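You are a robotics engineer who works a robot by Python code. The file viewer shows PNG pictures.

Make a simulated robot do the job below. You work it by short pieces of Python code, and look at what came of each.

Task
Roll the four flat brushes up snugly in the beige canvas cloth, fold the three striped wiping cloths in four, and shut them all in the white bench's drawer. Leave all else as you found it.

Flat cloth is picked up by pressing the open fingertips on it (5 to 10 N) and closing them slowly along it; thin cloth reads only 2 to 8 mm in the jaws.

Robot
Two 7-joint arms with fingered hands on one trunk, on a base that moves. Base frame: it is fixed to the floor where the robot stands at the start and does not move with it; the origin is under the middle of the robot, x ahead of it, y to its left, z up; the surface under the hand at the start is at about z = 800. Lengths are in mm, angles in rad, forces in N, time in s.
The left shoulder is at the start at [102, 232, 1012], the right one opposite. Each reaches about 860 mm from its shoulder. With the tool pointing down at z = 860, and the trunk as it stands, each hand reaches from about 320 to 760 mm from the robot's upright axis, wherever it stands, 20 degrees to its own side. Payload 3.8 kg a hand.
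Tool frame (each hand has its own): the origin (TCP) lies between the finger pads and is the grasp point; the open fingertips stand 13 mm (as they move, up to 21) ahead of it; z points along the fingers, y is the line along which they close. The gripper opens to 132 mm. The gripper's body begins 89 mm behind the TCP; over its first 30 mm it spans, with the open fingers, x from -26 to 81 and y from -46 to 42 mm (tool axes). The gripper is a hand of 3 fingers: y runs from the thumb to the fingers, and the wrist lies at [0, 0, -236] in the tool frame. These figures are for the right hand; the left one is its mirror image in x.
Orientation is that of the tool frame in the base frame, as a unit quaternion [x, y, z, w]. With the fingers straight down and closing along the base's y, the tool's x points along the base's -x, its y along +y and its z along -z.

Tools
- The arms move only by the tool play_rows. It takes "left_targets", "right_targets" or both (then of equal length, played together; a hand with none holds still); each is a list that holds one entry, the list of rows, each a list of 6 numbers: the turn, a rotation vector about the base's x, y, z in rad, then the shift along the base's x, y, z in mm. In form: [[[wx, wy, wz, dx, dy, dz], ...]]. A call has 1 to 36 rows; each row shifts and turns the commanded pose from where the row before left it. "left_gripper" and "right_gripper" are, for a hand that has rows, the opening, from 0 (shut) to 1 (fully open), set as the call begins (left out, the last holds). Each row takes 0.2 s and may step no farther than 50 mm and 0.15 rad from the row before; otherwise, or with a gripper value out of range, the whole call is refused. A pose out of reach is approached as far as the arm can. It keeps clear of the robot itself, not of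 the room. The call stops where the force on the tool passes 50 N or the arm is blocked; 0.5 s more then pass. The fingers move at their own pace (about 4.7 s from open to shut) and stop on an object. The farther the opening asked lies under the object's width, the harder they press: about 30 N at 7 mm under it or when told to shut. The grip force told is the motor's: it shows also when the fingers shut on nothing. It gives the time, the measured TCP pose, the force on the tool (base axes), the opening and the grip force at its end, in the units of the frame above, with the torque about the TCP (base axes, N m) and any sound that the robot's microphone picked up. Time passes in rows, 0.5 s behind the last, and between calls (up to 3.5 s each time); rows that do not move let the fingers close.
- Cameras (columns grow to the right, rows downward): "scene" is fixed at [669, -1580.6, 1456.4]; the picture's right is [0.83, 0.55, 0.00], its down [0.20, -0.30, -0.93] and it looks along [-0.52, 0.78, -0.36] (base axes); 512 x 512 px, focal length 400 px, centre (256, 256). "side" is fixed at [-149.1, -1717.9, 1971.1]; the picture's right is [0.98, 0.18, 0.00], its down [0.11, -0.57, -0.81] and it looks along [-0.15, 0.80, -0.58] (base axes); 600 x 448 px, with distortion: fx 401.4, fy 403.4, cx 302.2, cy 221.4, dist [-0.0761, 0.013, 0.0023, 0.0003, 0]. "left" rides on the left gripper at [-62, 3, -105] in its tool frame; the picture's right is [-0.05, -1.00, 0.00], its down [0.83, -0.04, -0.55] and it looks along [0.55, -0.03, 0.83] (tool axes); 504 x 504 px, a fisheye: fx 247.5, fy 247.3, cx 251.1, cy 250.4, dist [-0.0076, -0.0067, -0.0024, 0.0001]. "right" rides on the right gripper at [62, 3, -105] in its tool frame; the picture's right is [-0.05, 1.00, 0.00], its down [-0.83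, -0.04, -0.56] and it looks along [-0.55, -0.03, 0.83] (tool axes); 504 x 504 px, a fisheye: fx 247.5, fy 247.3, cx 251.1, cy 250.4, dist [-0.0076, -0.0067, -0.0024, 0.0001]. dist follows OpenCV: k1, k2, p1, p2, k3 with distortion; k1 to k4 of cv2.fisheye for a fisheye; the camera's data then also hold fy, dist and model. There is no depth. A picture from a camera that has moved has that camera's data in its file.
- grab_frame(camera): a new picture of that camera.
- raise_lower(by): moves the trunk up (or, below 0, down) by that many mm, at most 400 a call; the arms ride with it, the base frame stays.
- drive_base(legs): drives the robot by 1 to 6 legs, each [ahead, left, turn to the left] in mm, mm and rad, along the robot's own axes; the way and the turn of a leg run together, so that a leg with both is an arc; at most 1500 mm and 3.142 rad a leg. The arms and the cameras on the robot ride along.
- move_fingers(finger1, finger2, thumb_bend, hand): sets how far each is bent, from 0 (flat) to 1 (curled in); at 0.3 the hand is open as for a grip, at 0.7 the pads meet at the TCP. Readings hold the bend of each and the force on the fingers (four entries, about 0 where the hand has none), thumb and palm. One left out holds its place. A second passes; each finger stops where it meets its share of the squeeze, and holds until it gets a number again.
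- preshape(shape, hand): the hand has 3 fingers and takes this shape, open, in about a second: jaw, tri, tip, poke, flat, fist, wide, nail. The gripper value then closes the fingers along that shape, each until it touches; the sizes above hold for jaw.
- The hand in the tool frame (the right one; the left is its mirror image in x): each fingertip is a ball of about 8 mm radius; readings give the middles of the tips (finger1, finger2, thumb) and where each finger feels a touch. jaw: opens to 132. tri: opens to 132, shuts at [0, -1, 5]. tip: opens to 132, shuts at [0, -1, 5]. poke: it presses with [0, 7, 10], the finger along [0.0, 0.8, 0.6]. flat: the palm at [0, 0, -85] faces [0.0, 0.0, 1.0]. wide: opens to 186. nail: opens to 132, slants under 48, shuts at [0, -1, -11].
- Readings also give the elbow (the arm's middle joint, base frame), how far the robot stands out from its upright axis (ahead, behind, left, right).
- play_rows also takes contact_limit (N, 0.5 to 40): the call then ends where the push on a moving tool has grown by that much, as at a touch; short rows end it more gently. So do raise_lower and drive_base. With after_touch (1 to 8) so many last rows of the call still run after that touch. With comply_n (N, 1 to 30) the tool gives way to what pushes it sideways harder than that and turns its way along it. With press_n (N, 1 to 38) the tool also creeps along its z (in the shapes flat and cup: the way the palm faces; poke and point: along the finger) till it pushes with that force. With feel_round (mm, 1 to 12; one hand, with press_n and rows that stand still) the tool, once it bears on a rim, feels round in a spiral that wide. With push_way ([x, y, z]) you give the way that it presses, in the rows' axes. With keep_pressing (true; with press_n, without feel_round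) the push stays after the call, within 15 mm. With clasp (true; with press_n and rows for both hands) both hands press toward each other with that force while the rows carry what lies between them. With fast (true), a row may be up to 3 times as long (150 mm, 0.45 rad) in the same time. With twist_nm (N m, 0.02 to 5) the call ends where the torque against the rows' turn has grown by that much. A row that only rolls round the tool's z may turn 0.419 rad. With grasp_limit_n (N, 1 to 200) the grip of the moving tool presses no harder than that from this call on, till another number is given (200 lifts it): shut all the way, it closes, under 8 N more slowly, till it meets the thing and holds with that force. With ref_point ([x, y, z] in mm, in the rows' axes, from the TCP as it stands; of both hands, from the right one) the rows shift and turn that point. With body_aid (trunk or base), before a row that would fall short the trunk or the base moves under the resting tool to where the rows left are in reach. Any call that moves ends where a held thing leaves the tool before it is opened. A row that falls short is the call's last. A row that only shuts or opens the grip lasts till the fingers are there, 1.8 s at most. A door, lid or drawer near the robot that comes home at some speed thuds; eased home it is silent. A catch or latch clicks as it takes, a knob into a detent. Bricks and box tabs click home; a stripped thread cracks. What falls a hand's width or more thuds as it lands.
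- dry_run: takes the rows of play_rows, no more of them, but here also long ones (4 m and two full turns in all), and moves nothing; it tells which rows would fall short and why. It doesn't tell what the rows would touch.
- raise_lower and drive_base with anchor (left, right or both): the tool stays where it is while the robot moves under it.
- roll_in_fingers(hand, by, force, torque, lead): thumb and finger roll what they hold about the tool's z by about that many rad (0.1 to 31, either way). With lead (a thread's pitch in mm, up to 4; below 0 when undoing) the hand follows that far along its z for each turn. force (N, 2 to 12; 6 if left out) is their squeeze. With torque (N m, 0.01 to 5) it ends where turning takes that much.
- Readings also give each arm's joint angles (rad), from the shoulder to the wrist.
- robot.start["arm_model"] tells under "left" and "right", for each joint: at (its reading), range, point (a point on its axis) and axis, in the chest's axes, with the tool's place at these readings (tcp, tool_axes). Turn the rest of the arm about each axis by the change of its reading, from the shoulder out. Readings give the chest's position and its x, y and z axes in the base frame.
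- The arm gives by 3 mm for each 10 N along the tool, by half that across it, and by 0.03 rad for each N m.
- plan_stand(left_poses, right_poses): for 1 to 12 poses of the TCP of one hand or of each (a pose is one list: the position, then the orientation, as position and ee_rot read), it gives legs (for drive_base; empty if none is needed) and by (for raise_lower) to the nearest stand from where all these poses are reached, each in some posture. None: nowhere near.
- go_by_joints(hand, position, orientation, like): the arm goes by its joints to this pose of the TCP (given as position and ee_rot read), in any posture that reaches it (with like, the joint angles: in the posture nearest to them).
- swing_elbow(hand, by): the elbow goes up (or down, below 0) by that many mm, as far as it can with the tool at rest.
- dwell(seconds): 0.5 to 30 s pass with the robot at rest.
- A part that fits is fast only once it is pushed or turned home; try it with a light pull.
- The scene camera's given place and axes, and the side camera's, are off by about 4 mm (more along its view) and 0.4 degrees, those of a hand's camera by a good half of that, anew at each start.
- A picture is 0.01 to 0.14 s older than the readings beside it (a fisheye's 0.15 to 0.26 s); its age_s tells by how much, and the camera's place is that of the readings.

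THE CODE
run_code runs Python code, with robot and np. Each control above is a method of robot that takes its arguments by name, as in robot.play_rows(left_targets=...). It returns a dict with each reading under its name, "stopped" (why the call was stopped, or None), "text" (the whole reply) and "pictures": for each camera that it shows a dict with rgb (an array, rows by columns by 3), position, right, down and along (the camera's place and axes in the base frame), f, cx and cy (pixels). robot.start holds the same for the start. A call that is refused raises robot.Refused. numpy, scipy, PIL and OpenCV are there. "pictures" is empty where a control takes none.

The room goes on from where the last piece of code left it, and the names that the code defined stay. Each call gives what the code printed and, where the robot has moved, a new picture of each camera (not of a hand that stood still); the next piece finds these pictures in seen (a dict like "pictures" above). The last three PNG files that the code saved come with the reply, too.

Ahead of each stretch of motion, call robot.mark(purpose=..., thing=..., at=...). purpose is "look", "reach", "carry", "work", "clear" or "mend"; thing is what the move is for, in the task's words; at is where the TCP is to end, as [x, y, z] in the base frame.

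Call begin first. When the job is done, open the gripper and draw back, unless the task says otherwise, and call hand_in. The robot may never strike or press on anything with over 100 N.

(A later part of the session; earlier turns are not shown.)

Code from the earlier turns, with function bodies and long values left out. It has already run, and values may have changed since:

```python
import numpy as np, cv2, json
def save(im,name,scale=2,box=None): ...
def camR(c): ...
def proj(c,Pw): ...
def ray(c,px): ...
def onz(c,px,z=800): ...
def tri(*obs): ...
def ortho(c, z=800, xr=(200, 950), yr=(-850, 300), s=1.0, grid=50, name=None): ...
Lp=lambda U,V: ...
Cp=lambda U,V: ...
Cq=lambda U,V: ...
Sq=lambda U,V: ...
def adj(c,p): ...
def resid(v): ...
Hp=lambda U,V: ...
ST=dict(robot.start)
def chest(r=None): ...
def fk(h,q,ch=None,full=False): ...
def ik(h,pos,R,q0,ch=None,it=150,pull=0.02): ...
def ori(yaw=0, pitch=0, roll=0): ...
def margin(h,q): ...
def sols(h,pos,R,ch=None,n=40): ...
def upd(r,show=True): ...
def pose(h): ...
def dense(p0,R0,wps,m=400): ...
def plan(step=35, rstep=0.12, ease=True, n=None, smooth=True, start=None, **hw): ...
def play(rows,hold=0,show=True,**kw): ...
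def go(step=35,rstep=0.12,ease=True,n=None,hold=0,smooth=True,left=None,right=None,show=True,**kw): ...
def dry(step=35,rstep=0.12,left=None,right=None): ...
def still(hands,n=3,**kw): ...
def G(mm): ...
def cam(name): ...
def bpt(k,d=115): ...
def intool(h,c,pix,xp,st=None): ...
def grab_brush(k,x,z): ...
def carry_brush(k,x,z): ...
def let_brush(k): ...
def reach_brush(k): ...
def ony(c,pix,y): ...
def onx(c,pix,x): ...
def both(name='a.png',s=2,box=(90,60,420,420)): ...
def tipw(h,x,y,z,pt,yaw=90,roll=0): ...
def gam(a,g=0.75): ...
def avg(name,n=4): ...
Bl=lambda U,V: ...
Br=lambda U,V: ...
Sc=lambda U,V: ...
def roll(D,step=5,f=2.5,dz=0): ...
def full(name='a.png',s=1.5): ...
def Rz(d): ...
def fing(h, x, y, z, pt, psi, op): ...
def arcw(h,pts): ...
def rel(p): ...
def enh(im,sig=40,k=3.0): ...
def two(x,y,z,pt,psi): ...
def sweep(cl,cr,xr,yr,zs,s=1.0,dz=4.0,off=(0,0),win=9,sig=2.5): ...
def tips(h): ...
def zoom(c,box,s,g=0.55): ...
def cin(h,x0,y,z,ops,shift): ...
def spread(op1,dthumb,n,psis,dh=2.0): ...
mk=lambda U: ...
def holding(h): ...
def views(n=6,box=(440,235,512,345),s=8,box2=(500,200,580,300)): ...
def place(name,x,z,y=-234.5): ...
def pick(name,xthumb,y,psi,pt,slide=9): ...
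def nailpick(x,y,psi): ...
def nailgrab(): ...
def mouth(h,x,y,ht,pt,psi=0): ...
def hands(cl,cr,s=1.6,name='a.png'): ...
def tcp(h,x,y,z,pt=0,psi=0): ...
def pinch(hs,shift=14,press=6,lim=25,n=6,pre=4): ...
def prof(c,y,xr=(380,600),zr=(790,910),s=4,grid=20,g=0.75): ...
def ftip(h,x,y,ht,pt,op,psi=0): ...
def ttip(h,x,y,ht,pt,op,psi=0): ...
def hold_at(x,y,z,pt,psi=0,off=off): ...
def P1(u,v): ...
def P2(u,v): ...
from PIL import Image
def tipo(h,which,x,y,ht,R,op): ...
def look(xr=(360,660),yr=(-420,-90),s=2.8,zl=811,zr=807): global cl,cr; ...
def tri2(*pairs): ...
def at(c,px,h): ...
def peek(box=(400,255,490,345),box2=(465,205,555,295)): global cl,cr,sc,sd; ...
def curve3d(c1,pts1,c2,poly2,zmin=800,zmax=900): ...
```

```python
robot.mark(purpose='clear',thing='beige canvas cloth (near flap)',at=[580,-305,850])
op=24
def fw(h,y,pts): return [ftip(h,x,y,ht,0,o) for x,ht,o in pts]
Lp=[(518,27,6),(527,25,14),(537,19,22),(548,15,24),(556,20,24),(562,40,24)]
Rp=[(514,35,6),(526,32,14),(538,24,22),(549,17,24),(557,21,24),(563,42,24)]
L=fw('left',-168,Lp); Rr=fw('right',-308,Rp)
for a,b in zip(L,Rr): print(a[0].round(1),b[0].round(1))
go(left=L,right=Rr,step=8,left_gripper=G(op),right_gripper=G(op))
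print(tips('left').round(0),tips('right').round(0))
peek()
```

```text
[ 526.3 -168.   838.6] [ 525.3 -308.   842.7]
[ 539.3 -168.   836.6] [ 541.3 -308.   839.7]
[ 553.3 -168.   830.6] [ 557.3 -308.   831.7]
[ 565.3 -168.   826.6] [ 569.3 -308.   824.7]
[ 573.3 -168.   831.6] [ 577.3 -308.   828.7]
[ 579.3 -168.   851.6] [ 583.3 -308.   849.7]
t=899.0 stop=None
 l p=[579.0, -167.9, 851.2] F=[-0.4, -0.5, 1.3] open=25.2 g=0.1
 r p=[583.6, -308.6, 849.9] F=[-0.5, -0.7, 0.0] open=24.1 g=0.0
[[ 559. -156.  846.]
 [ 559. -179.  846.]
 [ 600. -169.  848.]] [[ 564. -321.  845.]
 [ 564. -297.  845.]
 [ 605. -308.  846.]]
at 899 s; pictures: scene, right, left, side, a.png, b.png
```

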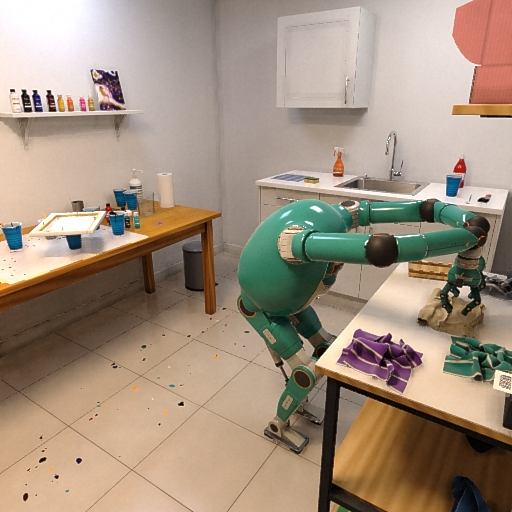

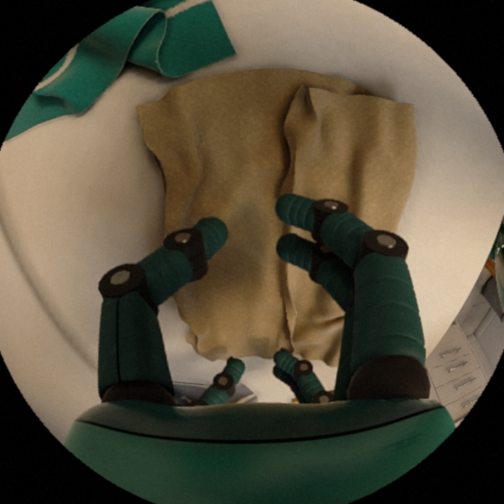

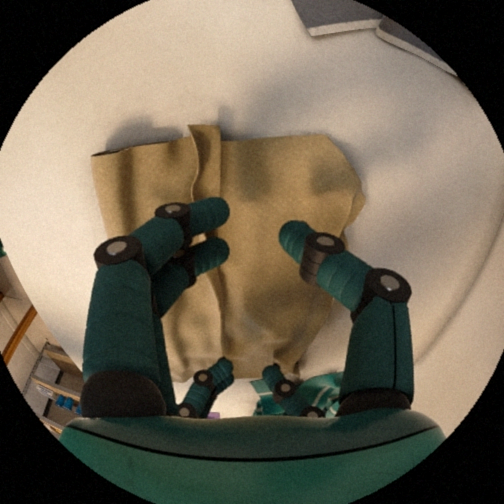

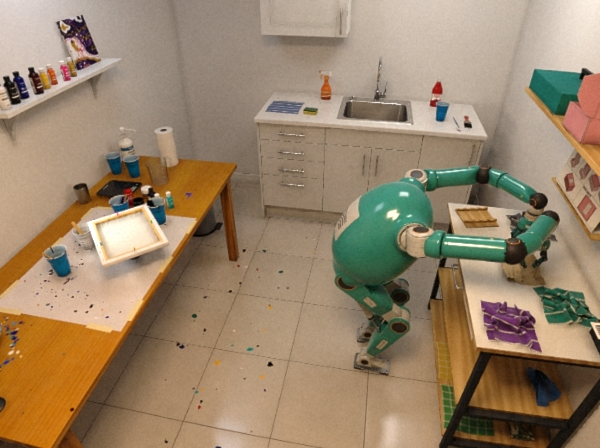

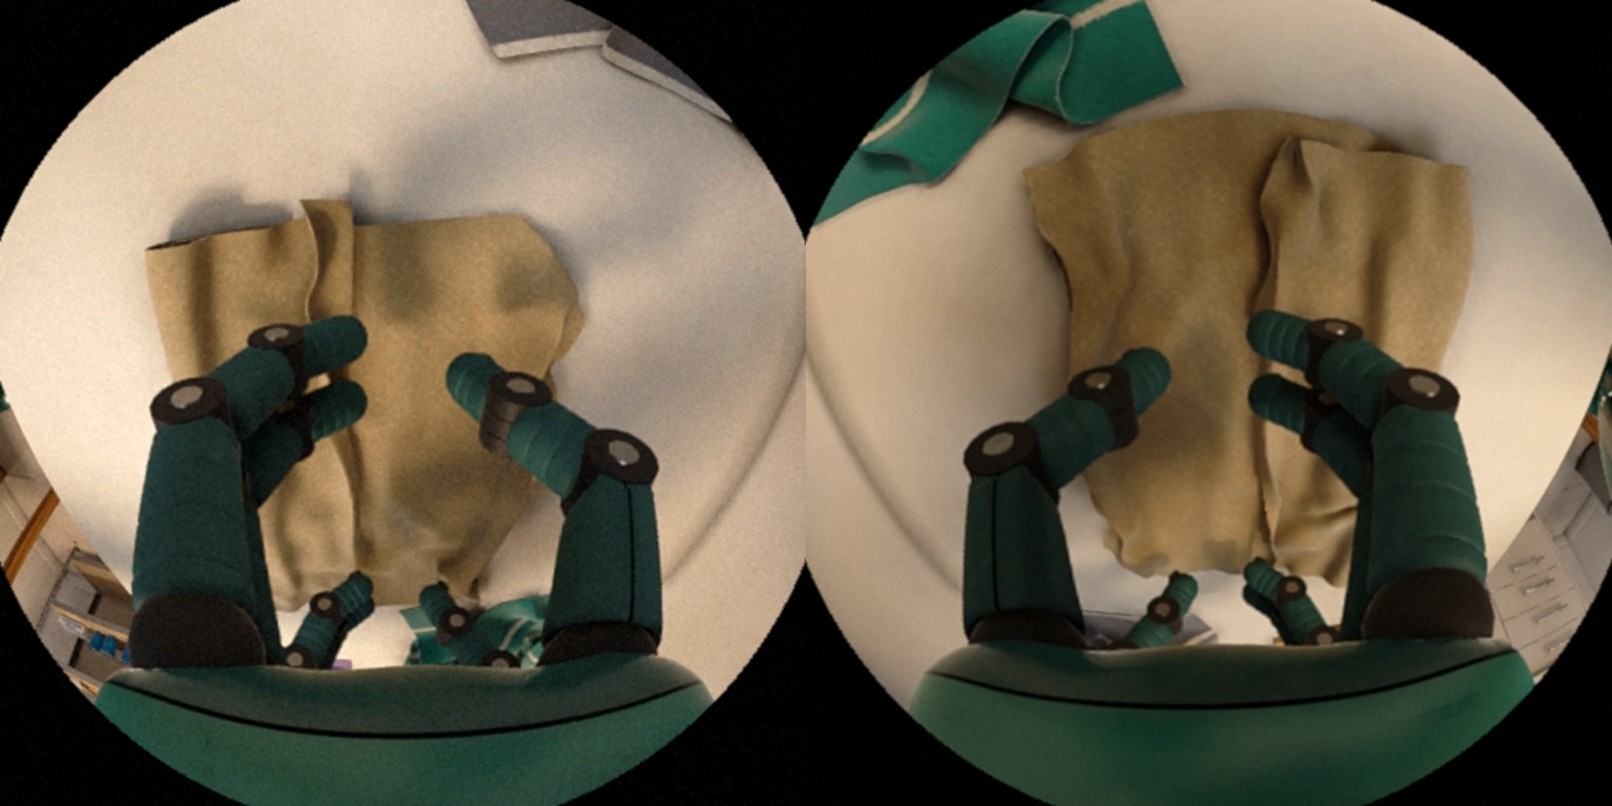

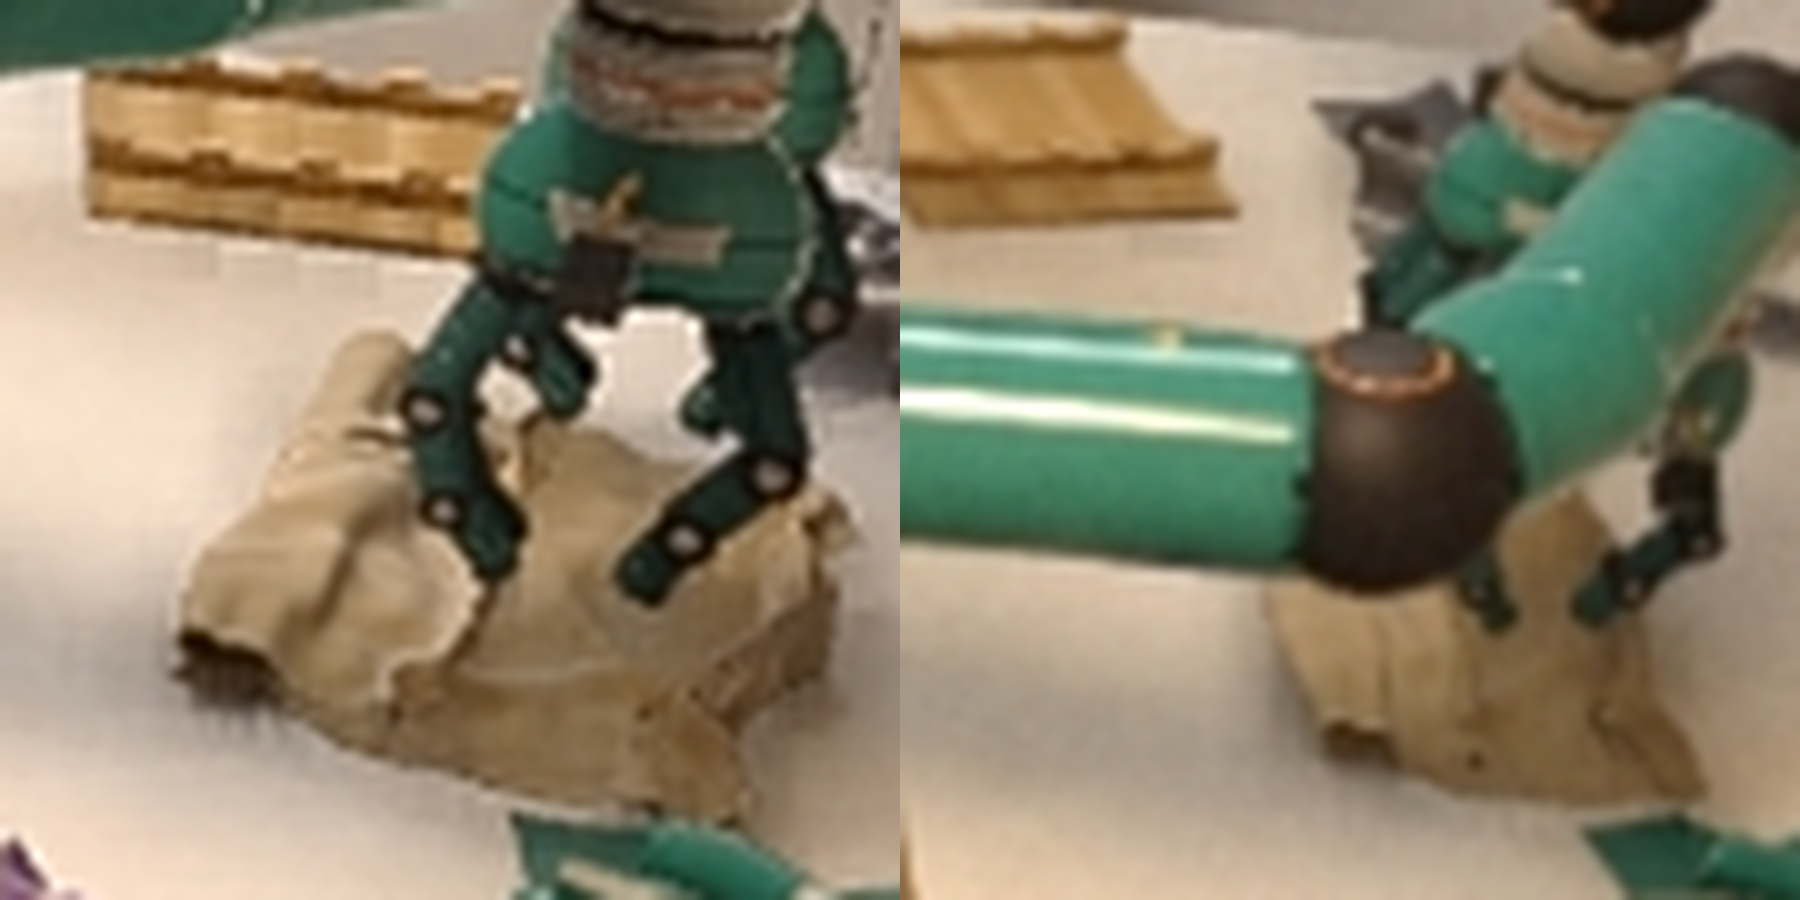

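```python
look((440,700),(-420,-90),2.8,zl=814,zr=810)
```

```text
at 899 s; pictures: a.png, c.png
```

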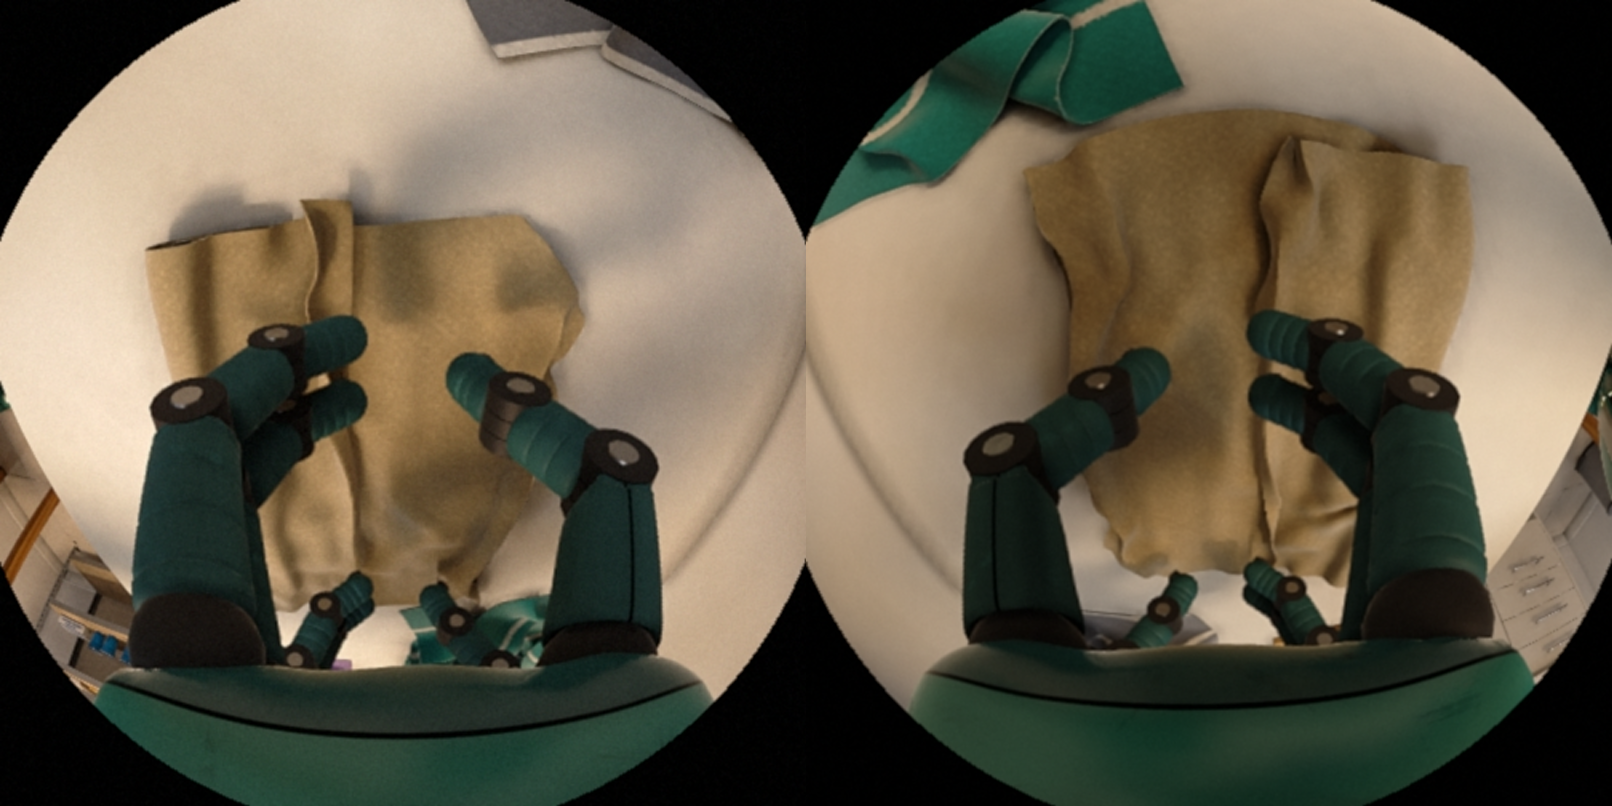

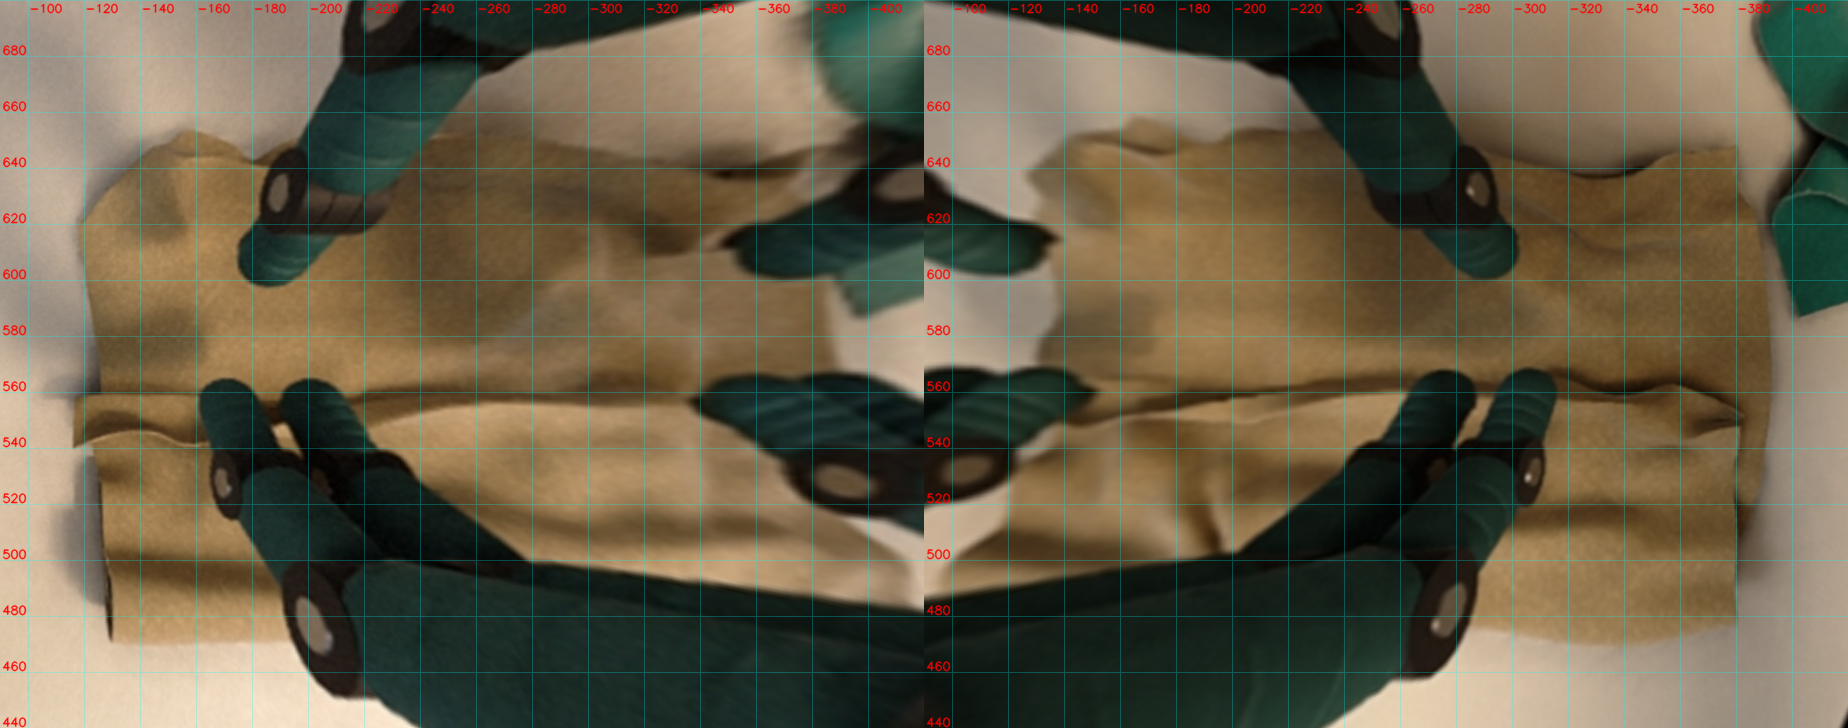

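```python
robot.mark(purpose='reach',thing='beige canvas cloth (far edge)',at=[630,-335,842])
go(left=[tcp('left',628,-182,850,0,0)],right=[tcp('right',628,-332,846,0,0)],step=15,left_gripper=G(30),right_gripper=G(30))
look((540,720),(-420,-90),2.8,zl=810,zr=806)
sc=avg('scene',4); sd=avg('side',4)
a=zoom(sc,(430,285,500,350),13,0.9); b=zoom(sd,(495,240,565,305),13,0.9)
Image.fromarray(np.hstack([a,b])).save('b.png')
```

```text
t=900.3 stop=None
 l p=[628.1, -182.2, 849.8] F=[-0.9, -0.2, 1.1] open=30.8 g=0.0
 r p=[627.5, -332.0, 845.8] F=[-0.4, -0.8, 0.1] open=29.8 g=0.0
at 900 s; pictures: scene, right, left, side, a.png, c.png, b.png
```

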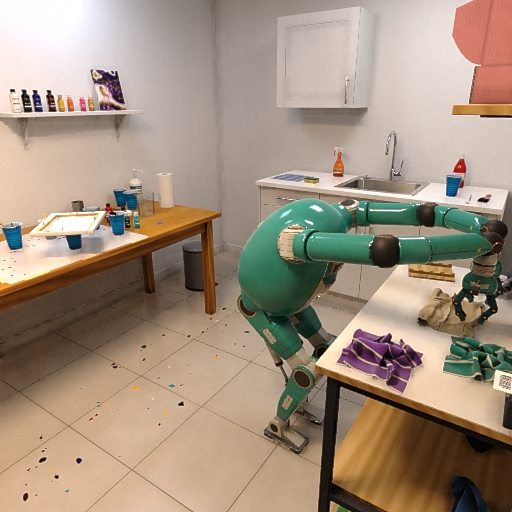

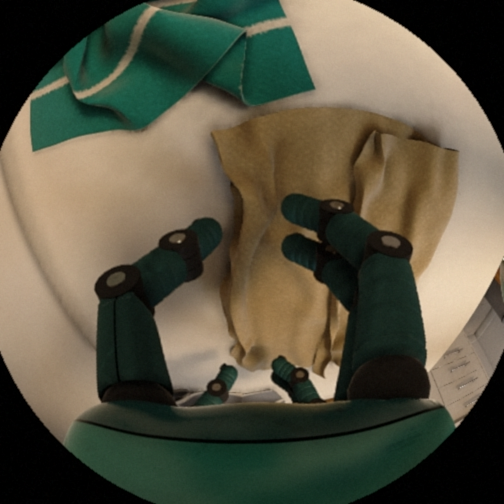

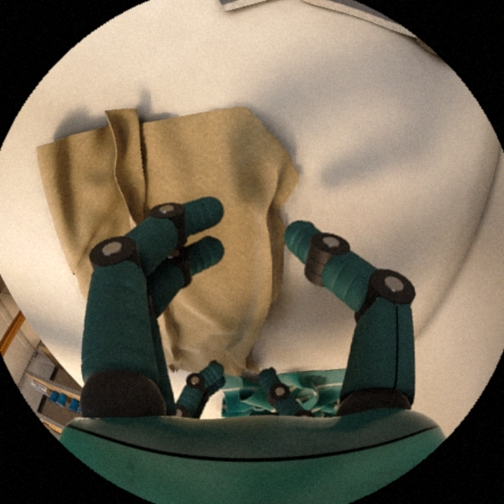

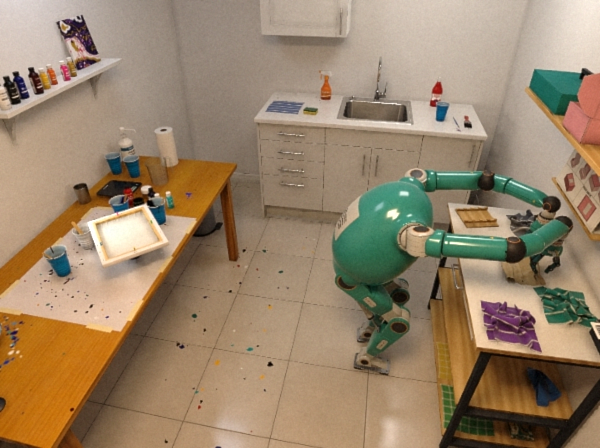

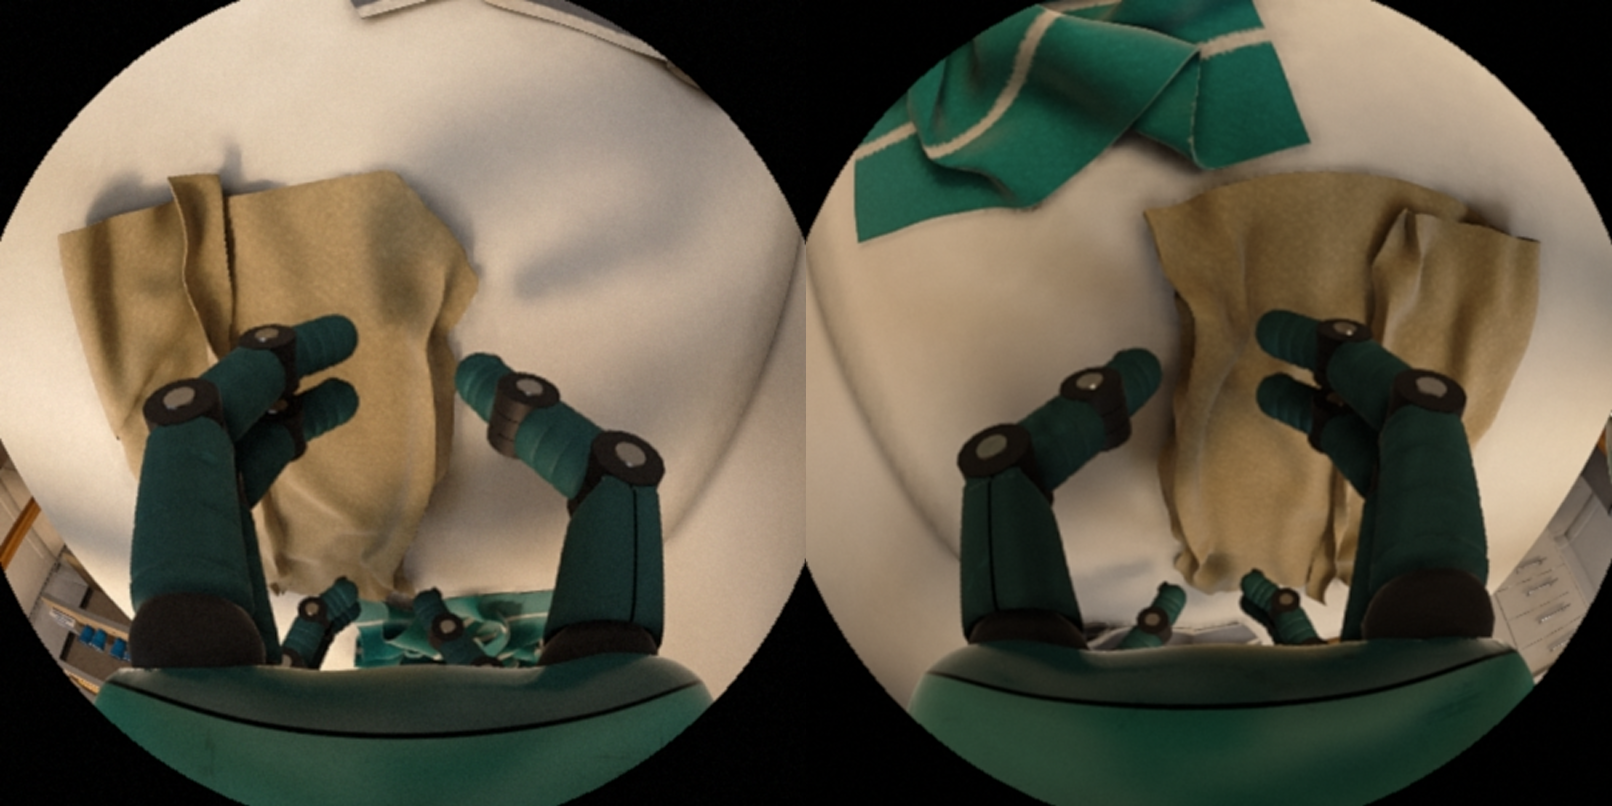

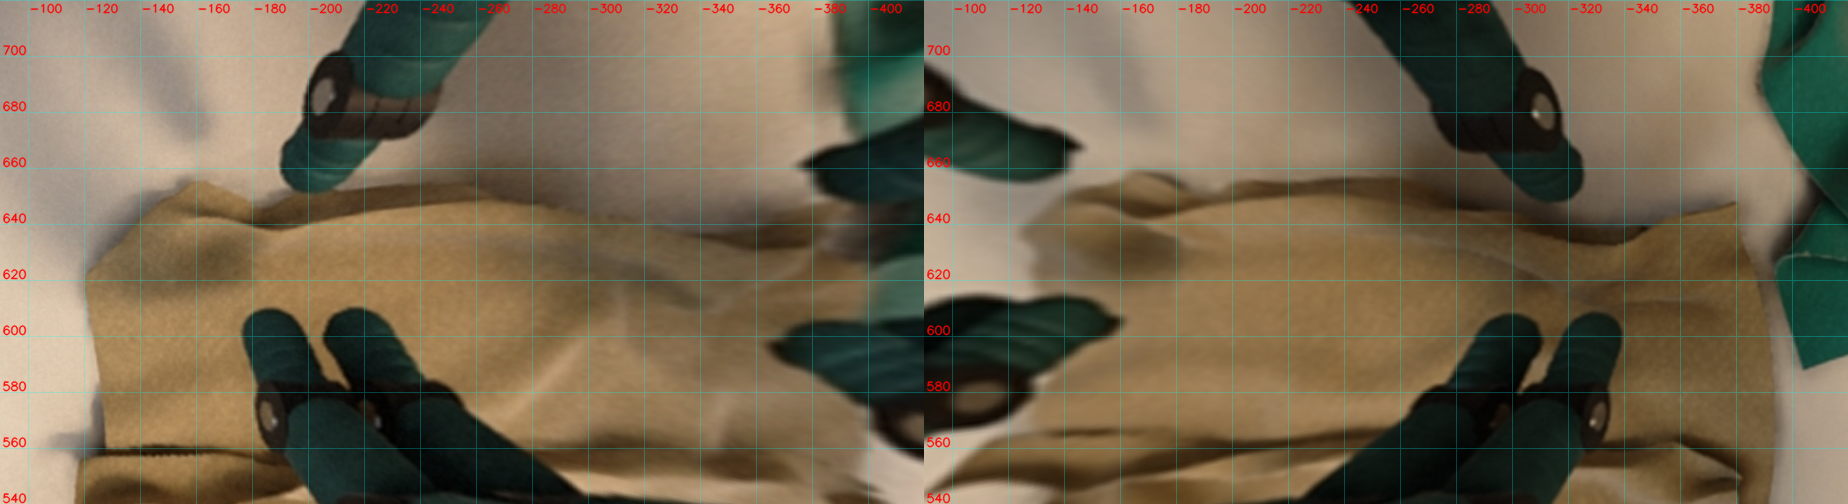

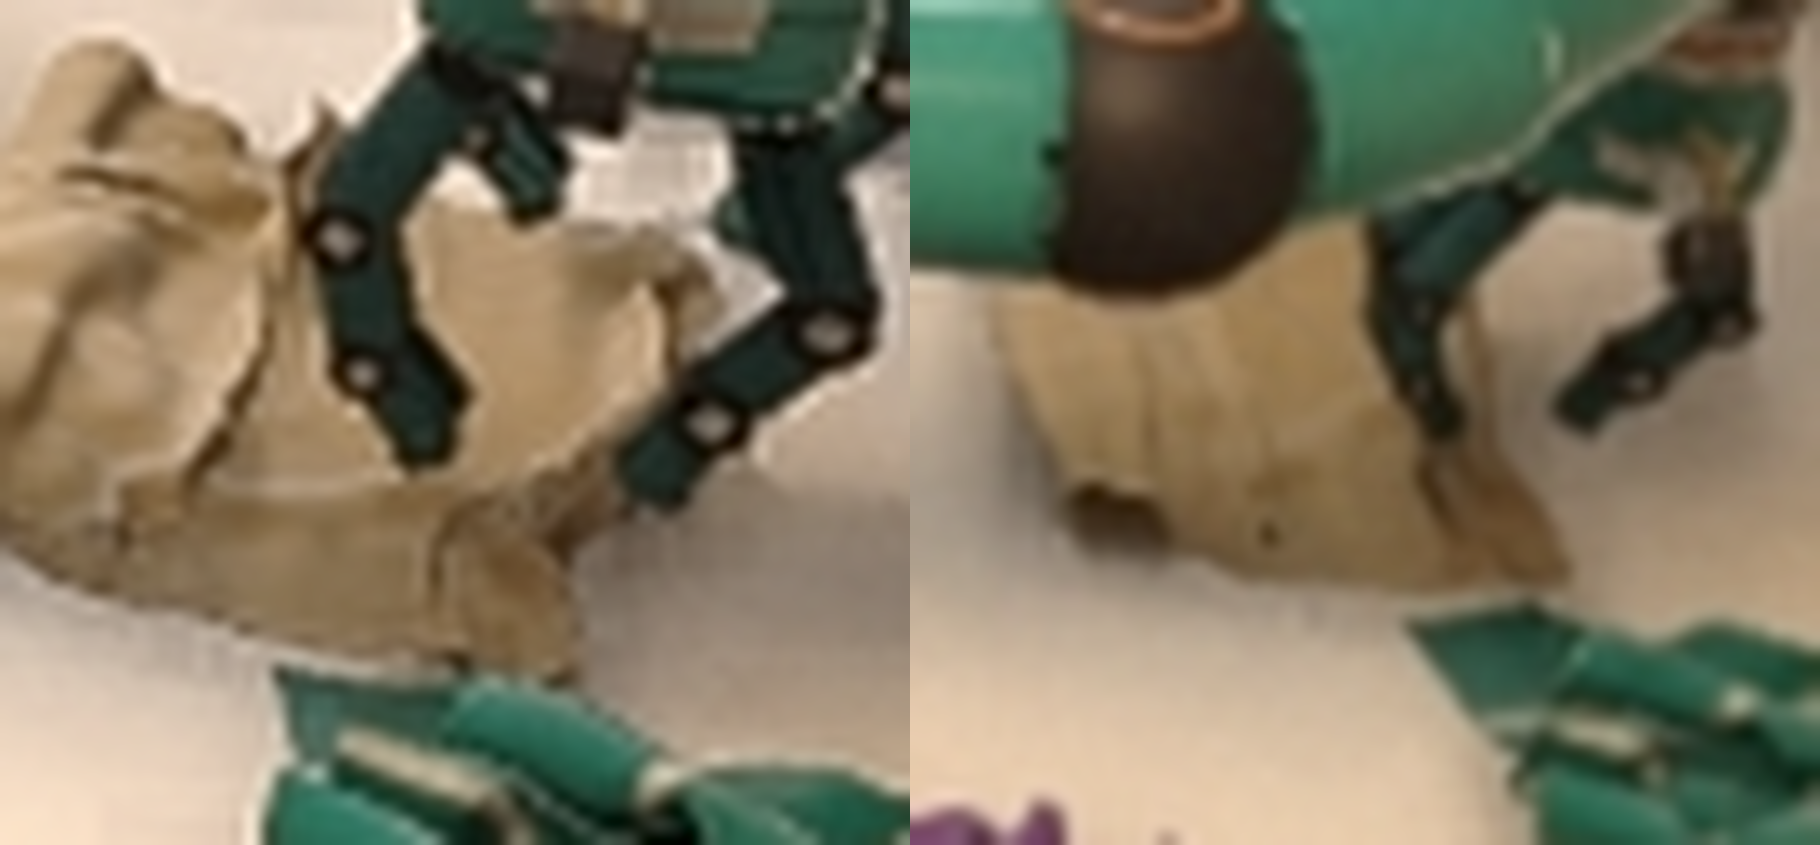

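```python
robot.mark(purpose='reach',thing='beige canvas cloth (far edge)',at=[626,-332,817])
go(left=[tcp('left',635,-182,832,0,0),tcp('left',635,-182,820.6,0,0)],right=[tcp('right',626,-332,828,0,0),tcp('right',626,-332,816.7,0,0)],step=9)
print(tips('left').round(0),tips('right').round(0),ST['left_finger forces'],ST['right_finger forces'])
look((540,720),(-420,-90),2.8,zl=810,zr=806)
```

```text
t=901.6 stop=None
 l p=[635.0, -181.7, 820.9] F=[-0.5, -0.3, 1.7] open=30.8 g=0.1
 r p=[626.4, -331.9, 816.9] F=[-0.5, -0.7, 0.5] open=29.8 g=0.0
[[ 612. -170.  816.]
 [ 612. -193.  816.]
 [ 659. -182.  818.]] [[ 603. -344.  812.]
 [ 604. -320.  812.]
 [ 650. -332.  813.]] [0.0, 0.0, 0.0, 0.0, 0.0, 0.0] [0.1, 0.0, 0.0, 0.0, 0.0, 0.0]
at 902 s; pictures: scene, right, left, side, a.png, c.png
```

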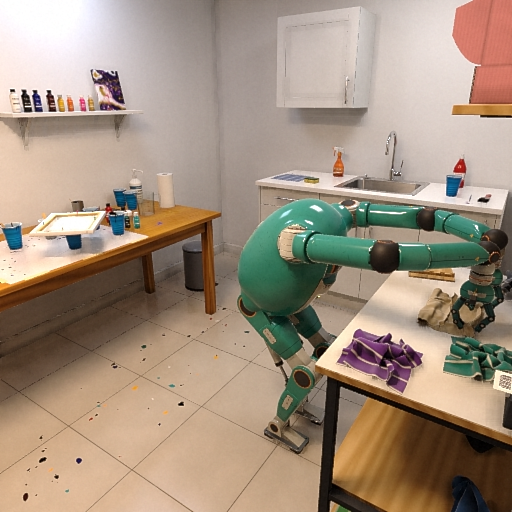

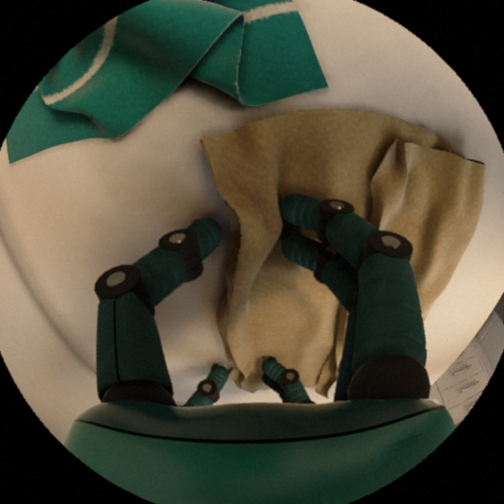

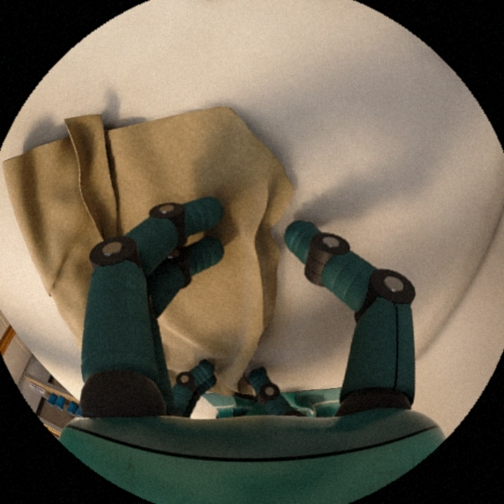

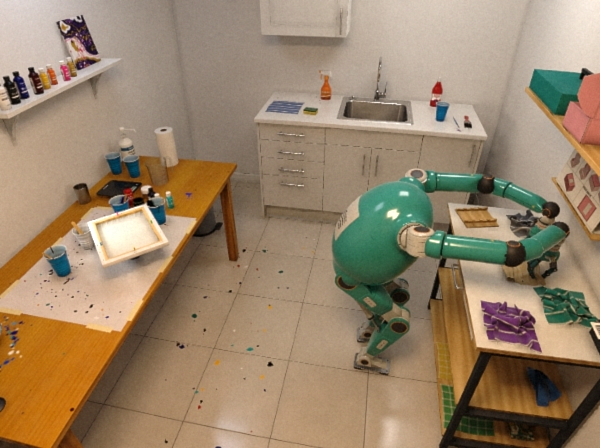

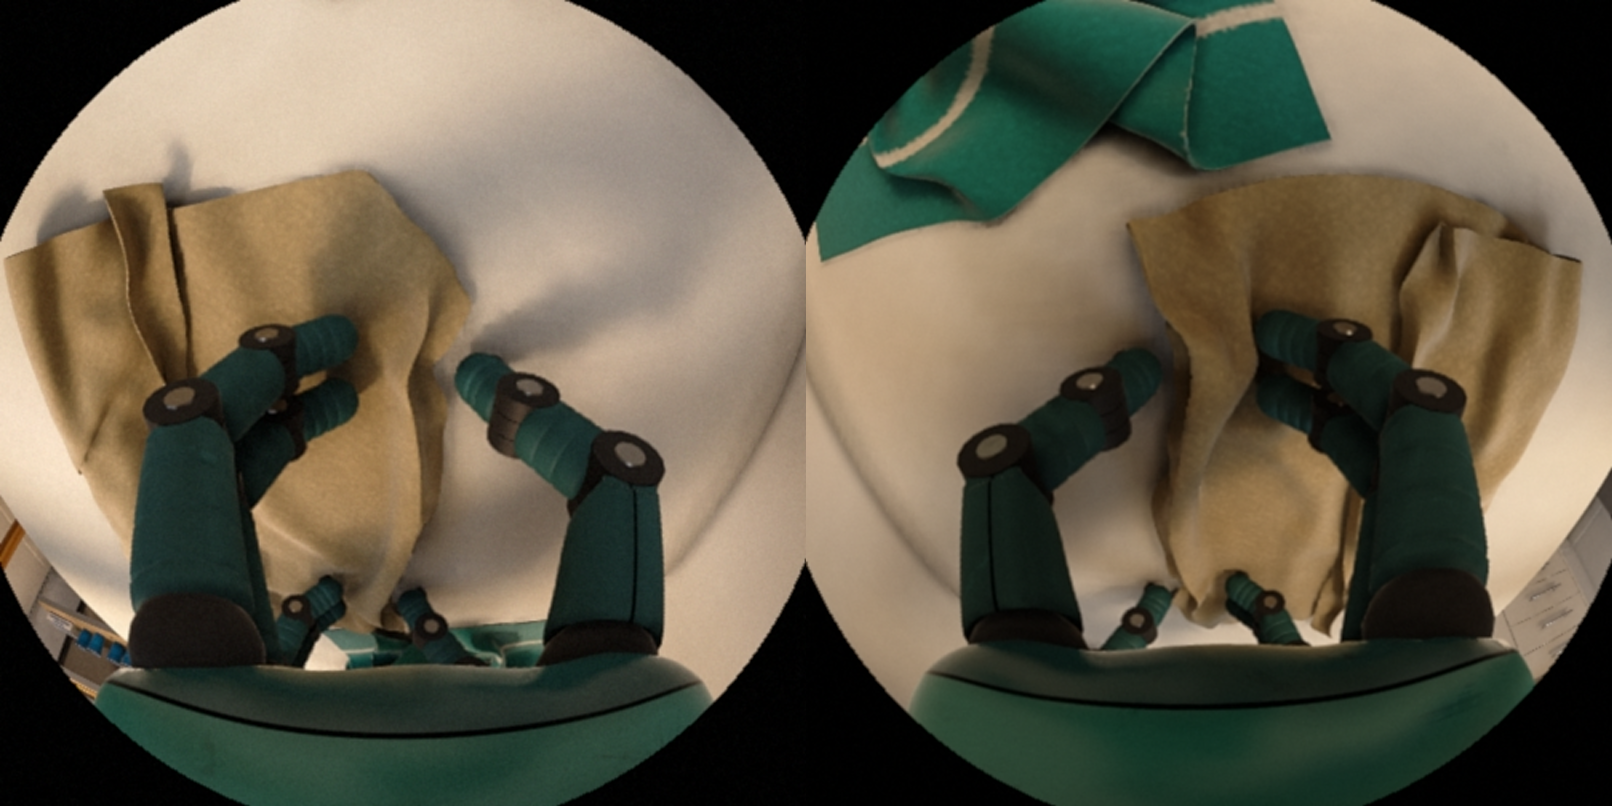

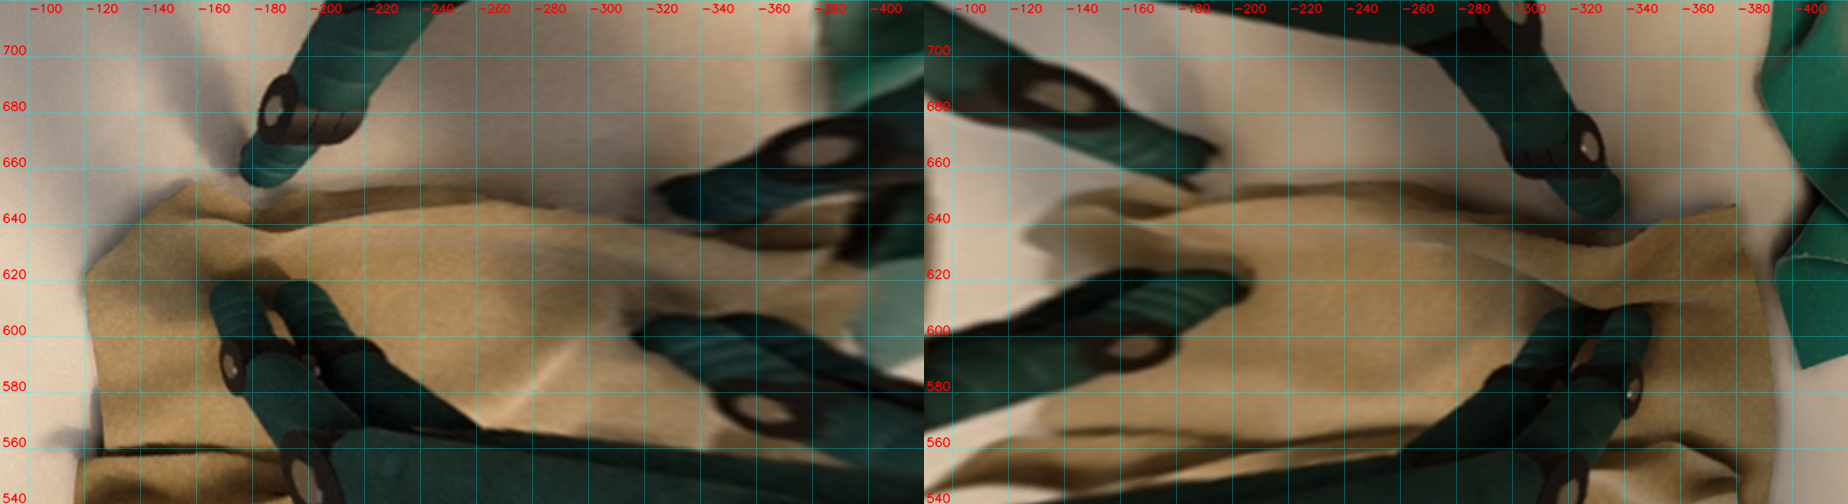

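```python
robot.mark(purpose='work',thing='beige canvas cloth (pinch far edge)',at=[613,-332,817])
pinch(['left','right'],shift=13,press=5)
print(tips('left').round(0),tips('right').round(0))
look((540,720),(-420,-90),2.8,zl=810,zr=806)
```

```text
left pressed [[611.5, -169.6, 815.8], [611.8, -193.5, 815.7], [658.9, -181.8, 817.3]] [0.0, 0.1, 0.0, 0.0, 0.1, 0.0] [-0.5, 0.0, 5.2]
right pressed [[603.2, -344.0, 811.7], [604.0, -320.3, 811.6], [649.9, -331.6, 812.9]] [0.0, 0.0, 0.0, 0.1, 2.7, 0.0] [-0.3, -1.4, 4.8]
t=904.9 stop=None
 l p=[622.2, -181.6, 822.0] F=[-0.5, -0.7, 7.8] open=0.0 g=24.7
 r p=[614.2, -331.5, 818.4] F=[0.6, -0.4, 7.3] open=0.0 g=17.9
holding [10.9, 13.3]
[[ 617. -169.  815.]
 [ 618. -194.  816.]
 [ 628. -182.  816.]] [[ 609. -343.  812.]
 [ 608. -319.  812.]
 [ 622. -331.  813.]]
at 905 s; pictures: scene, right, left, side, a.png, c.png
```

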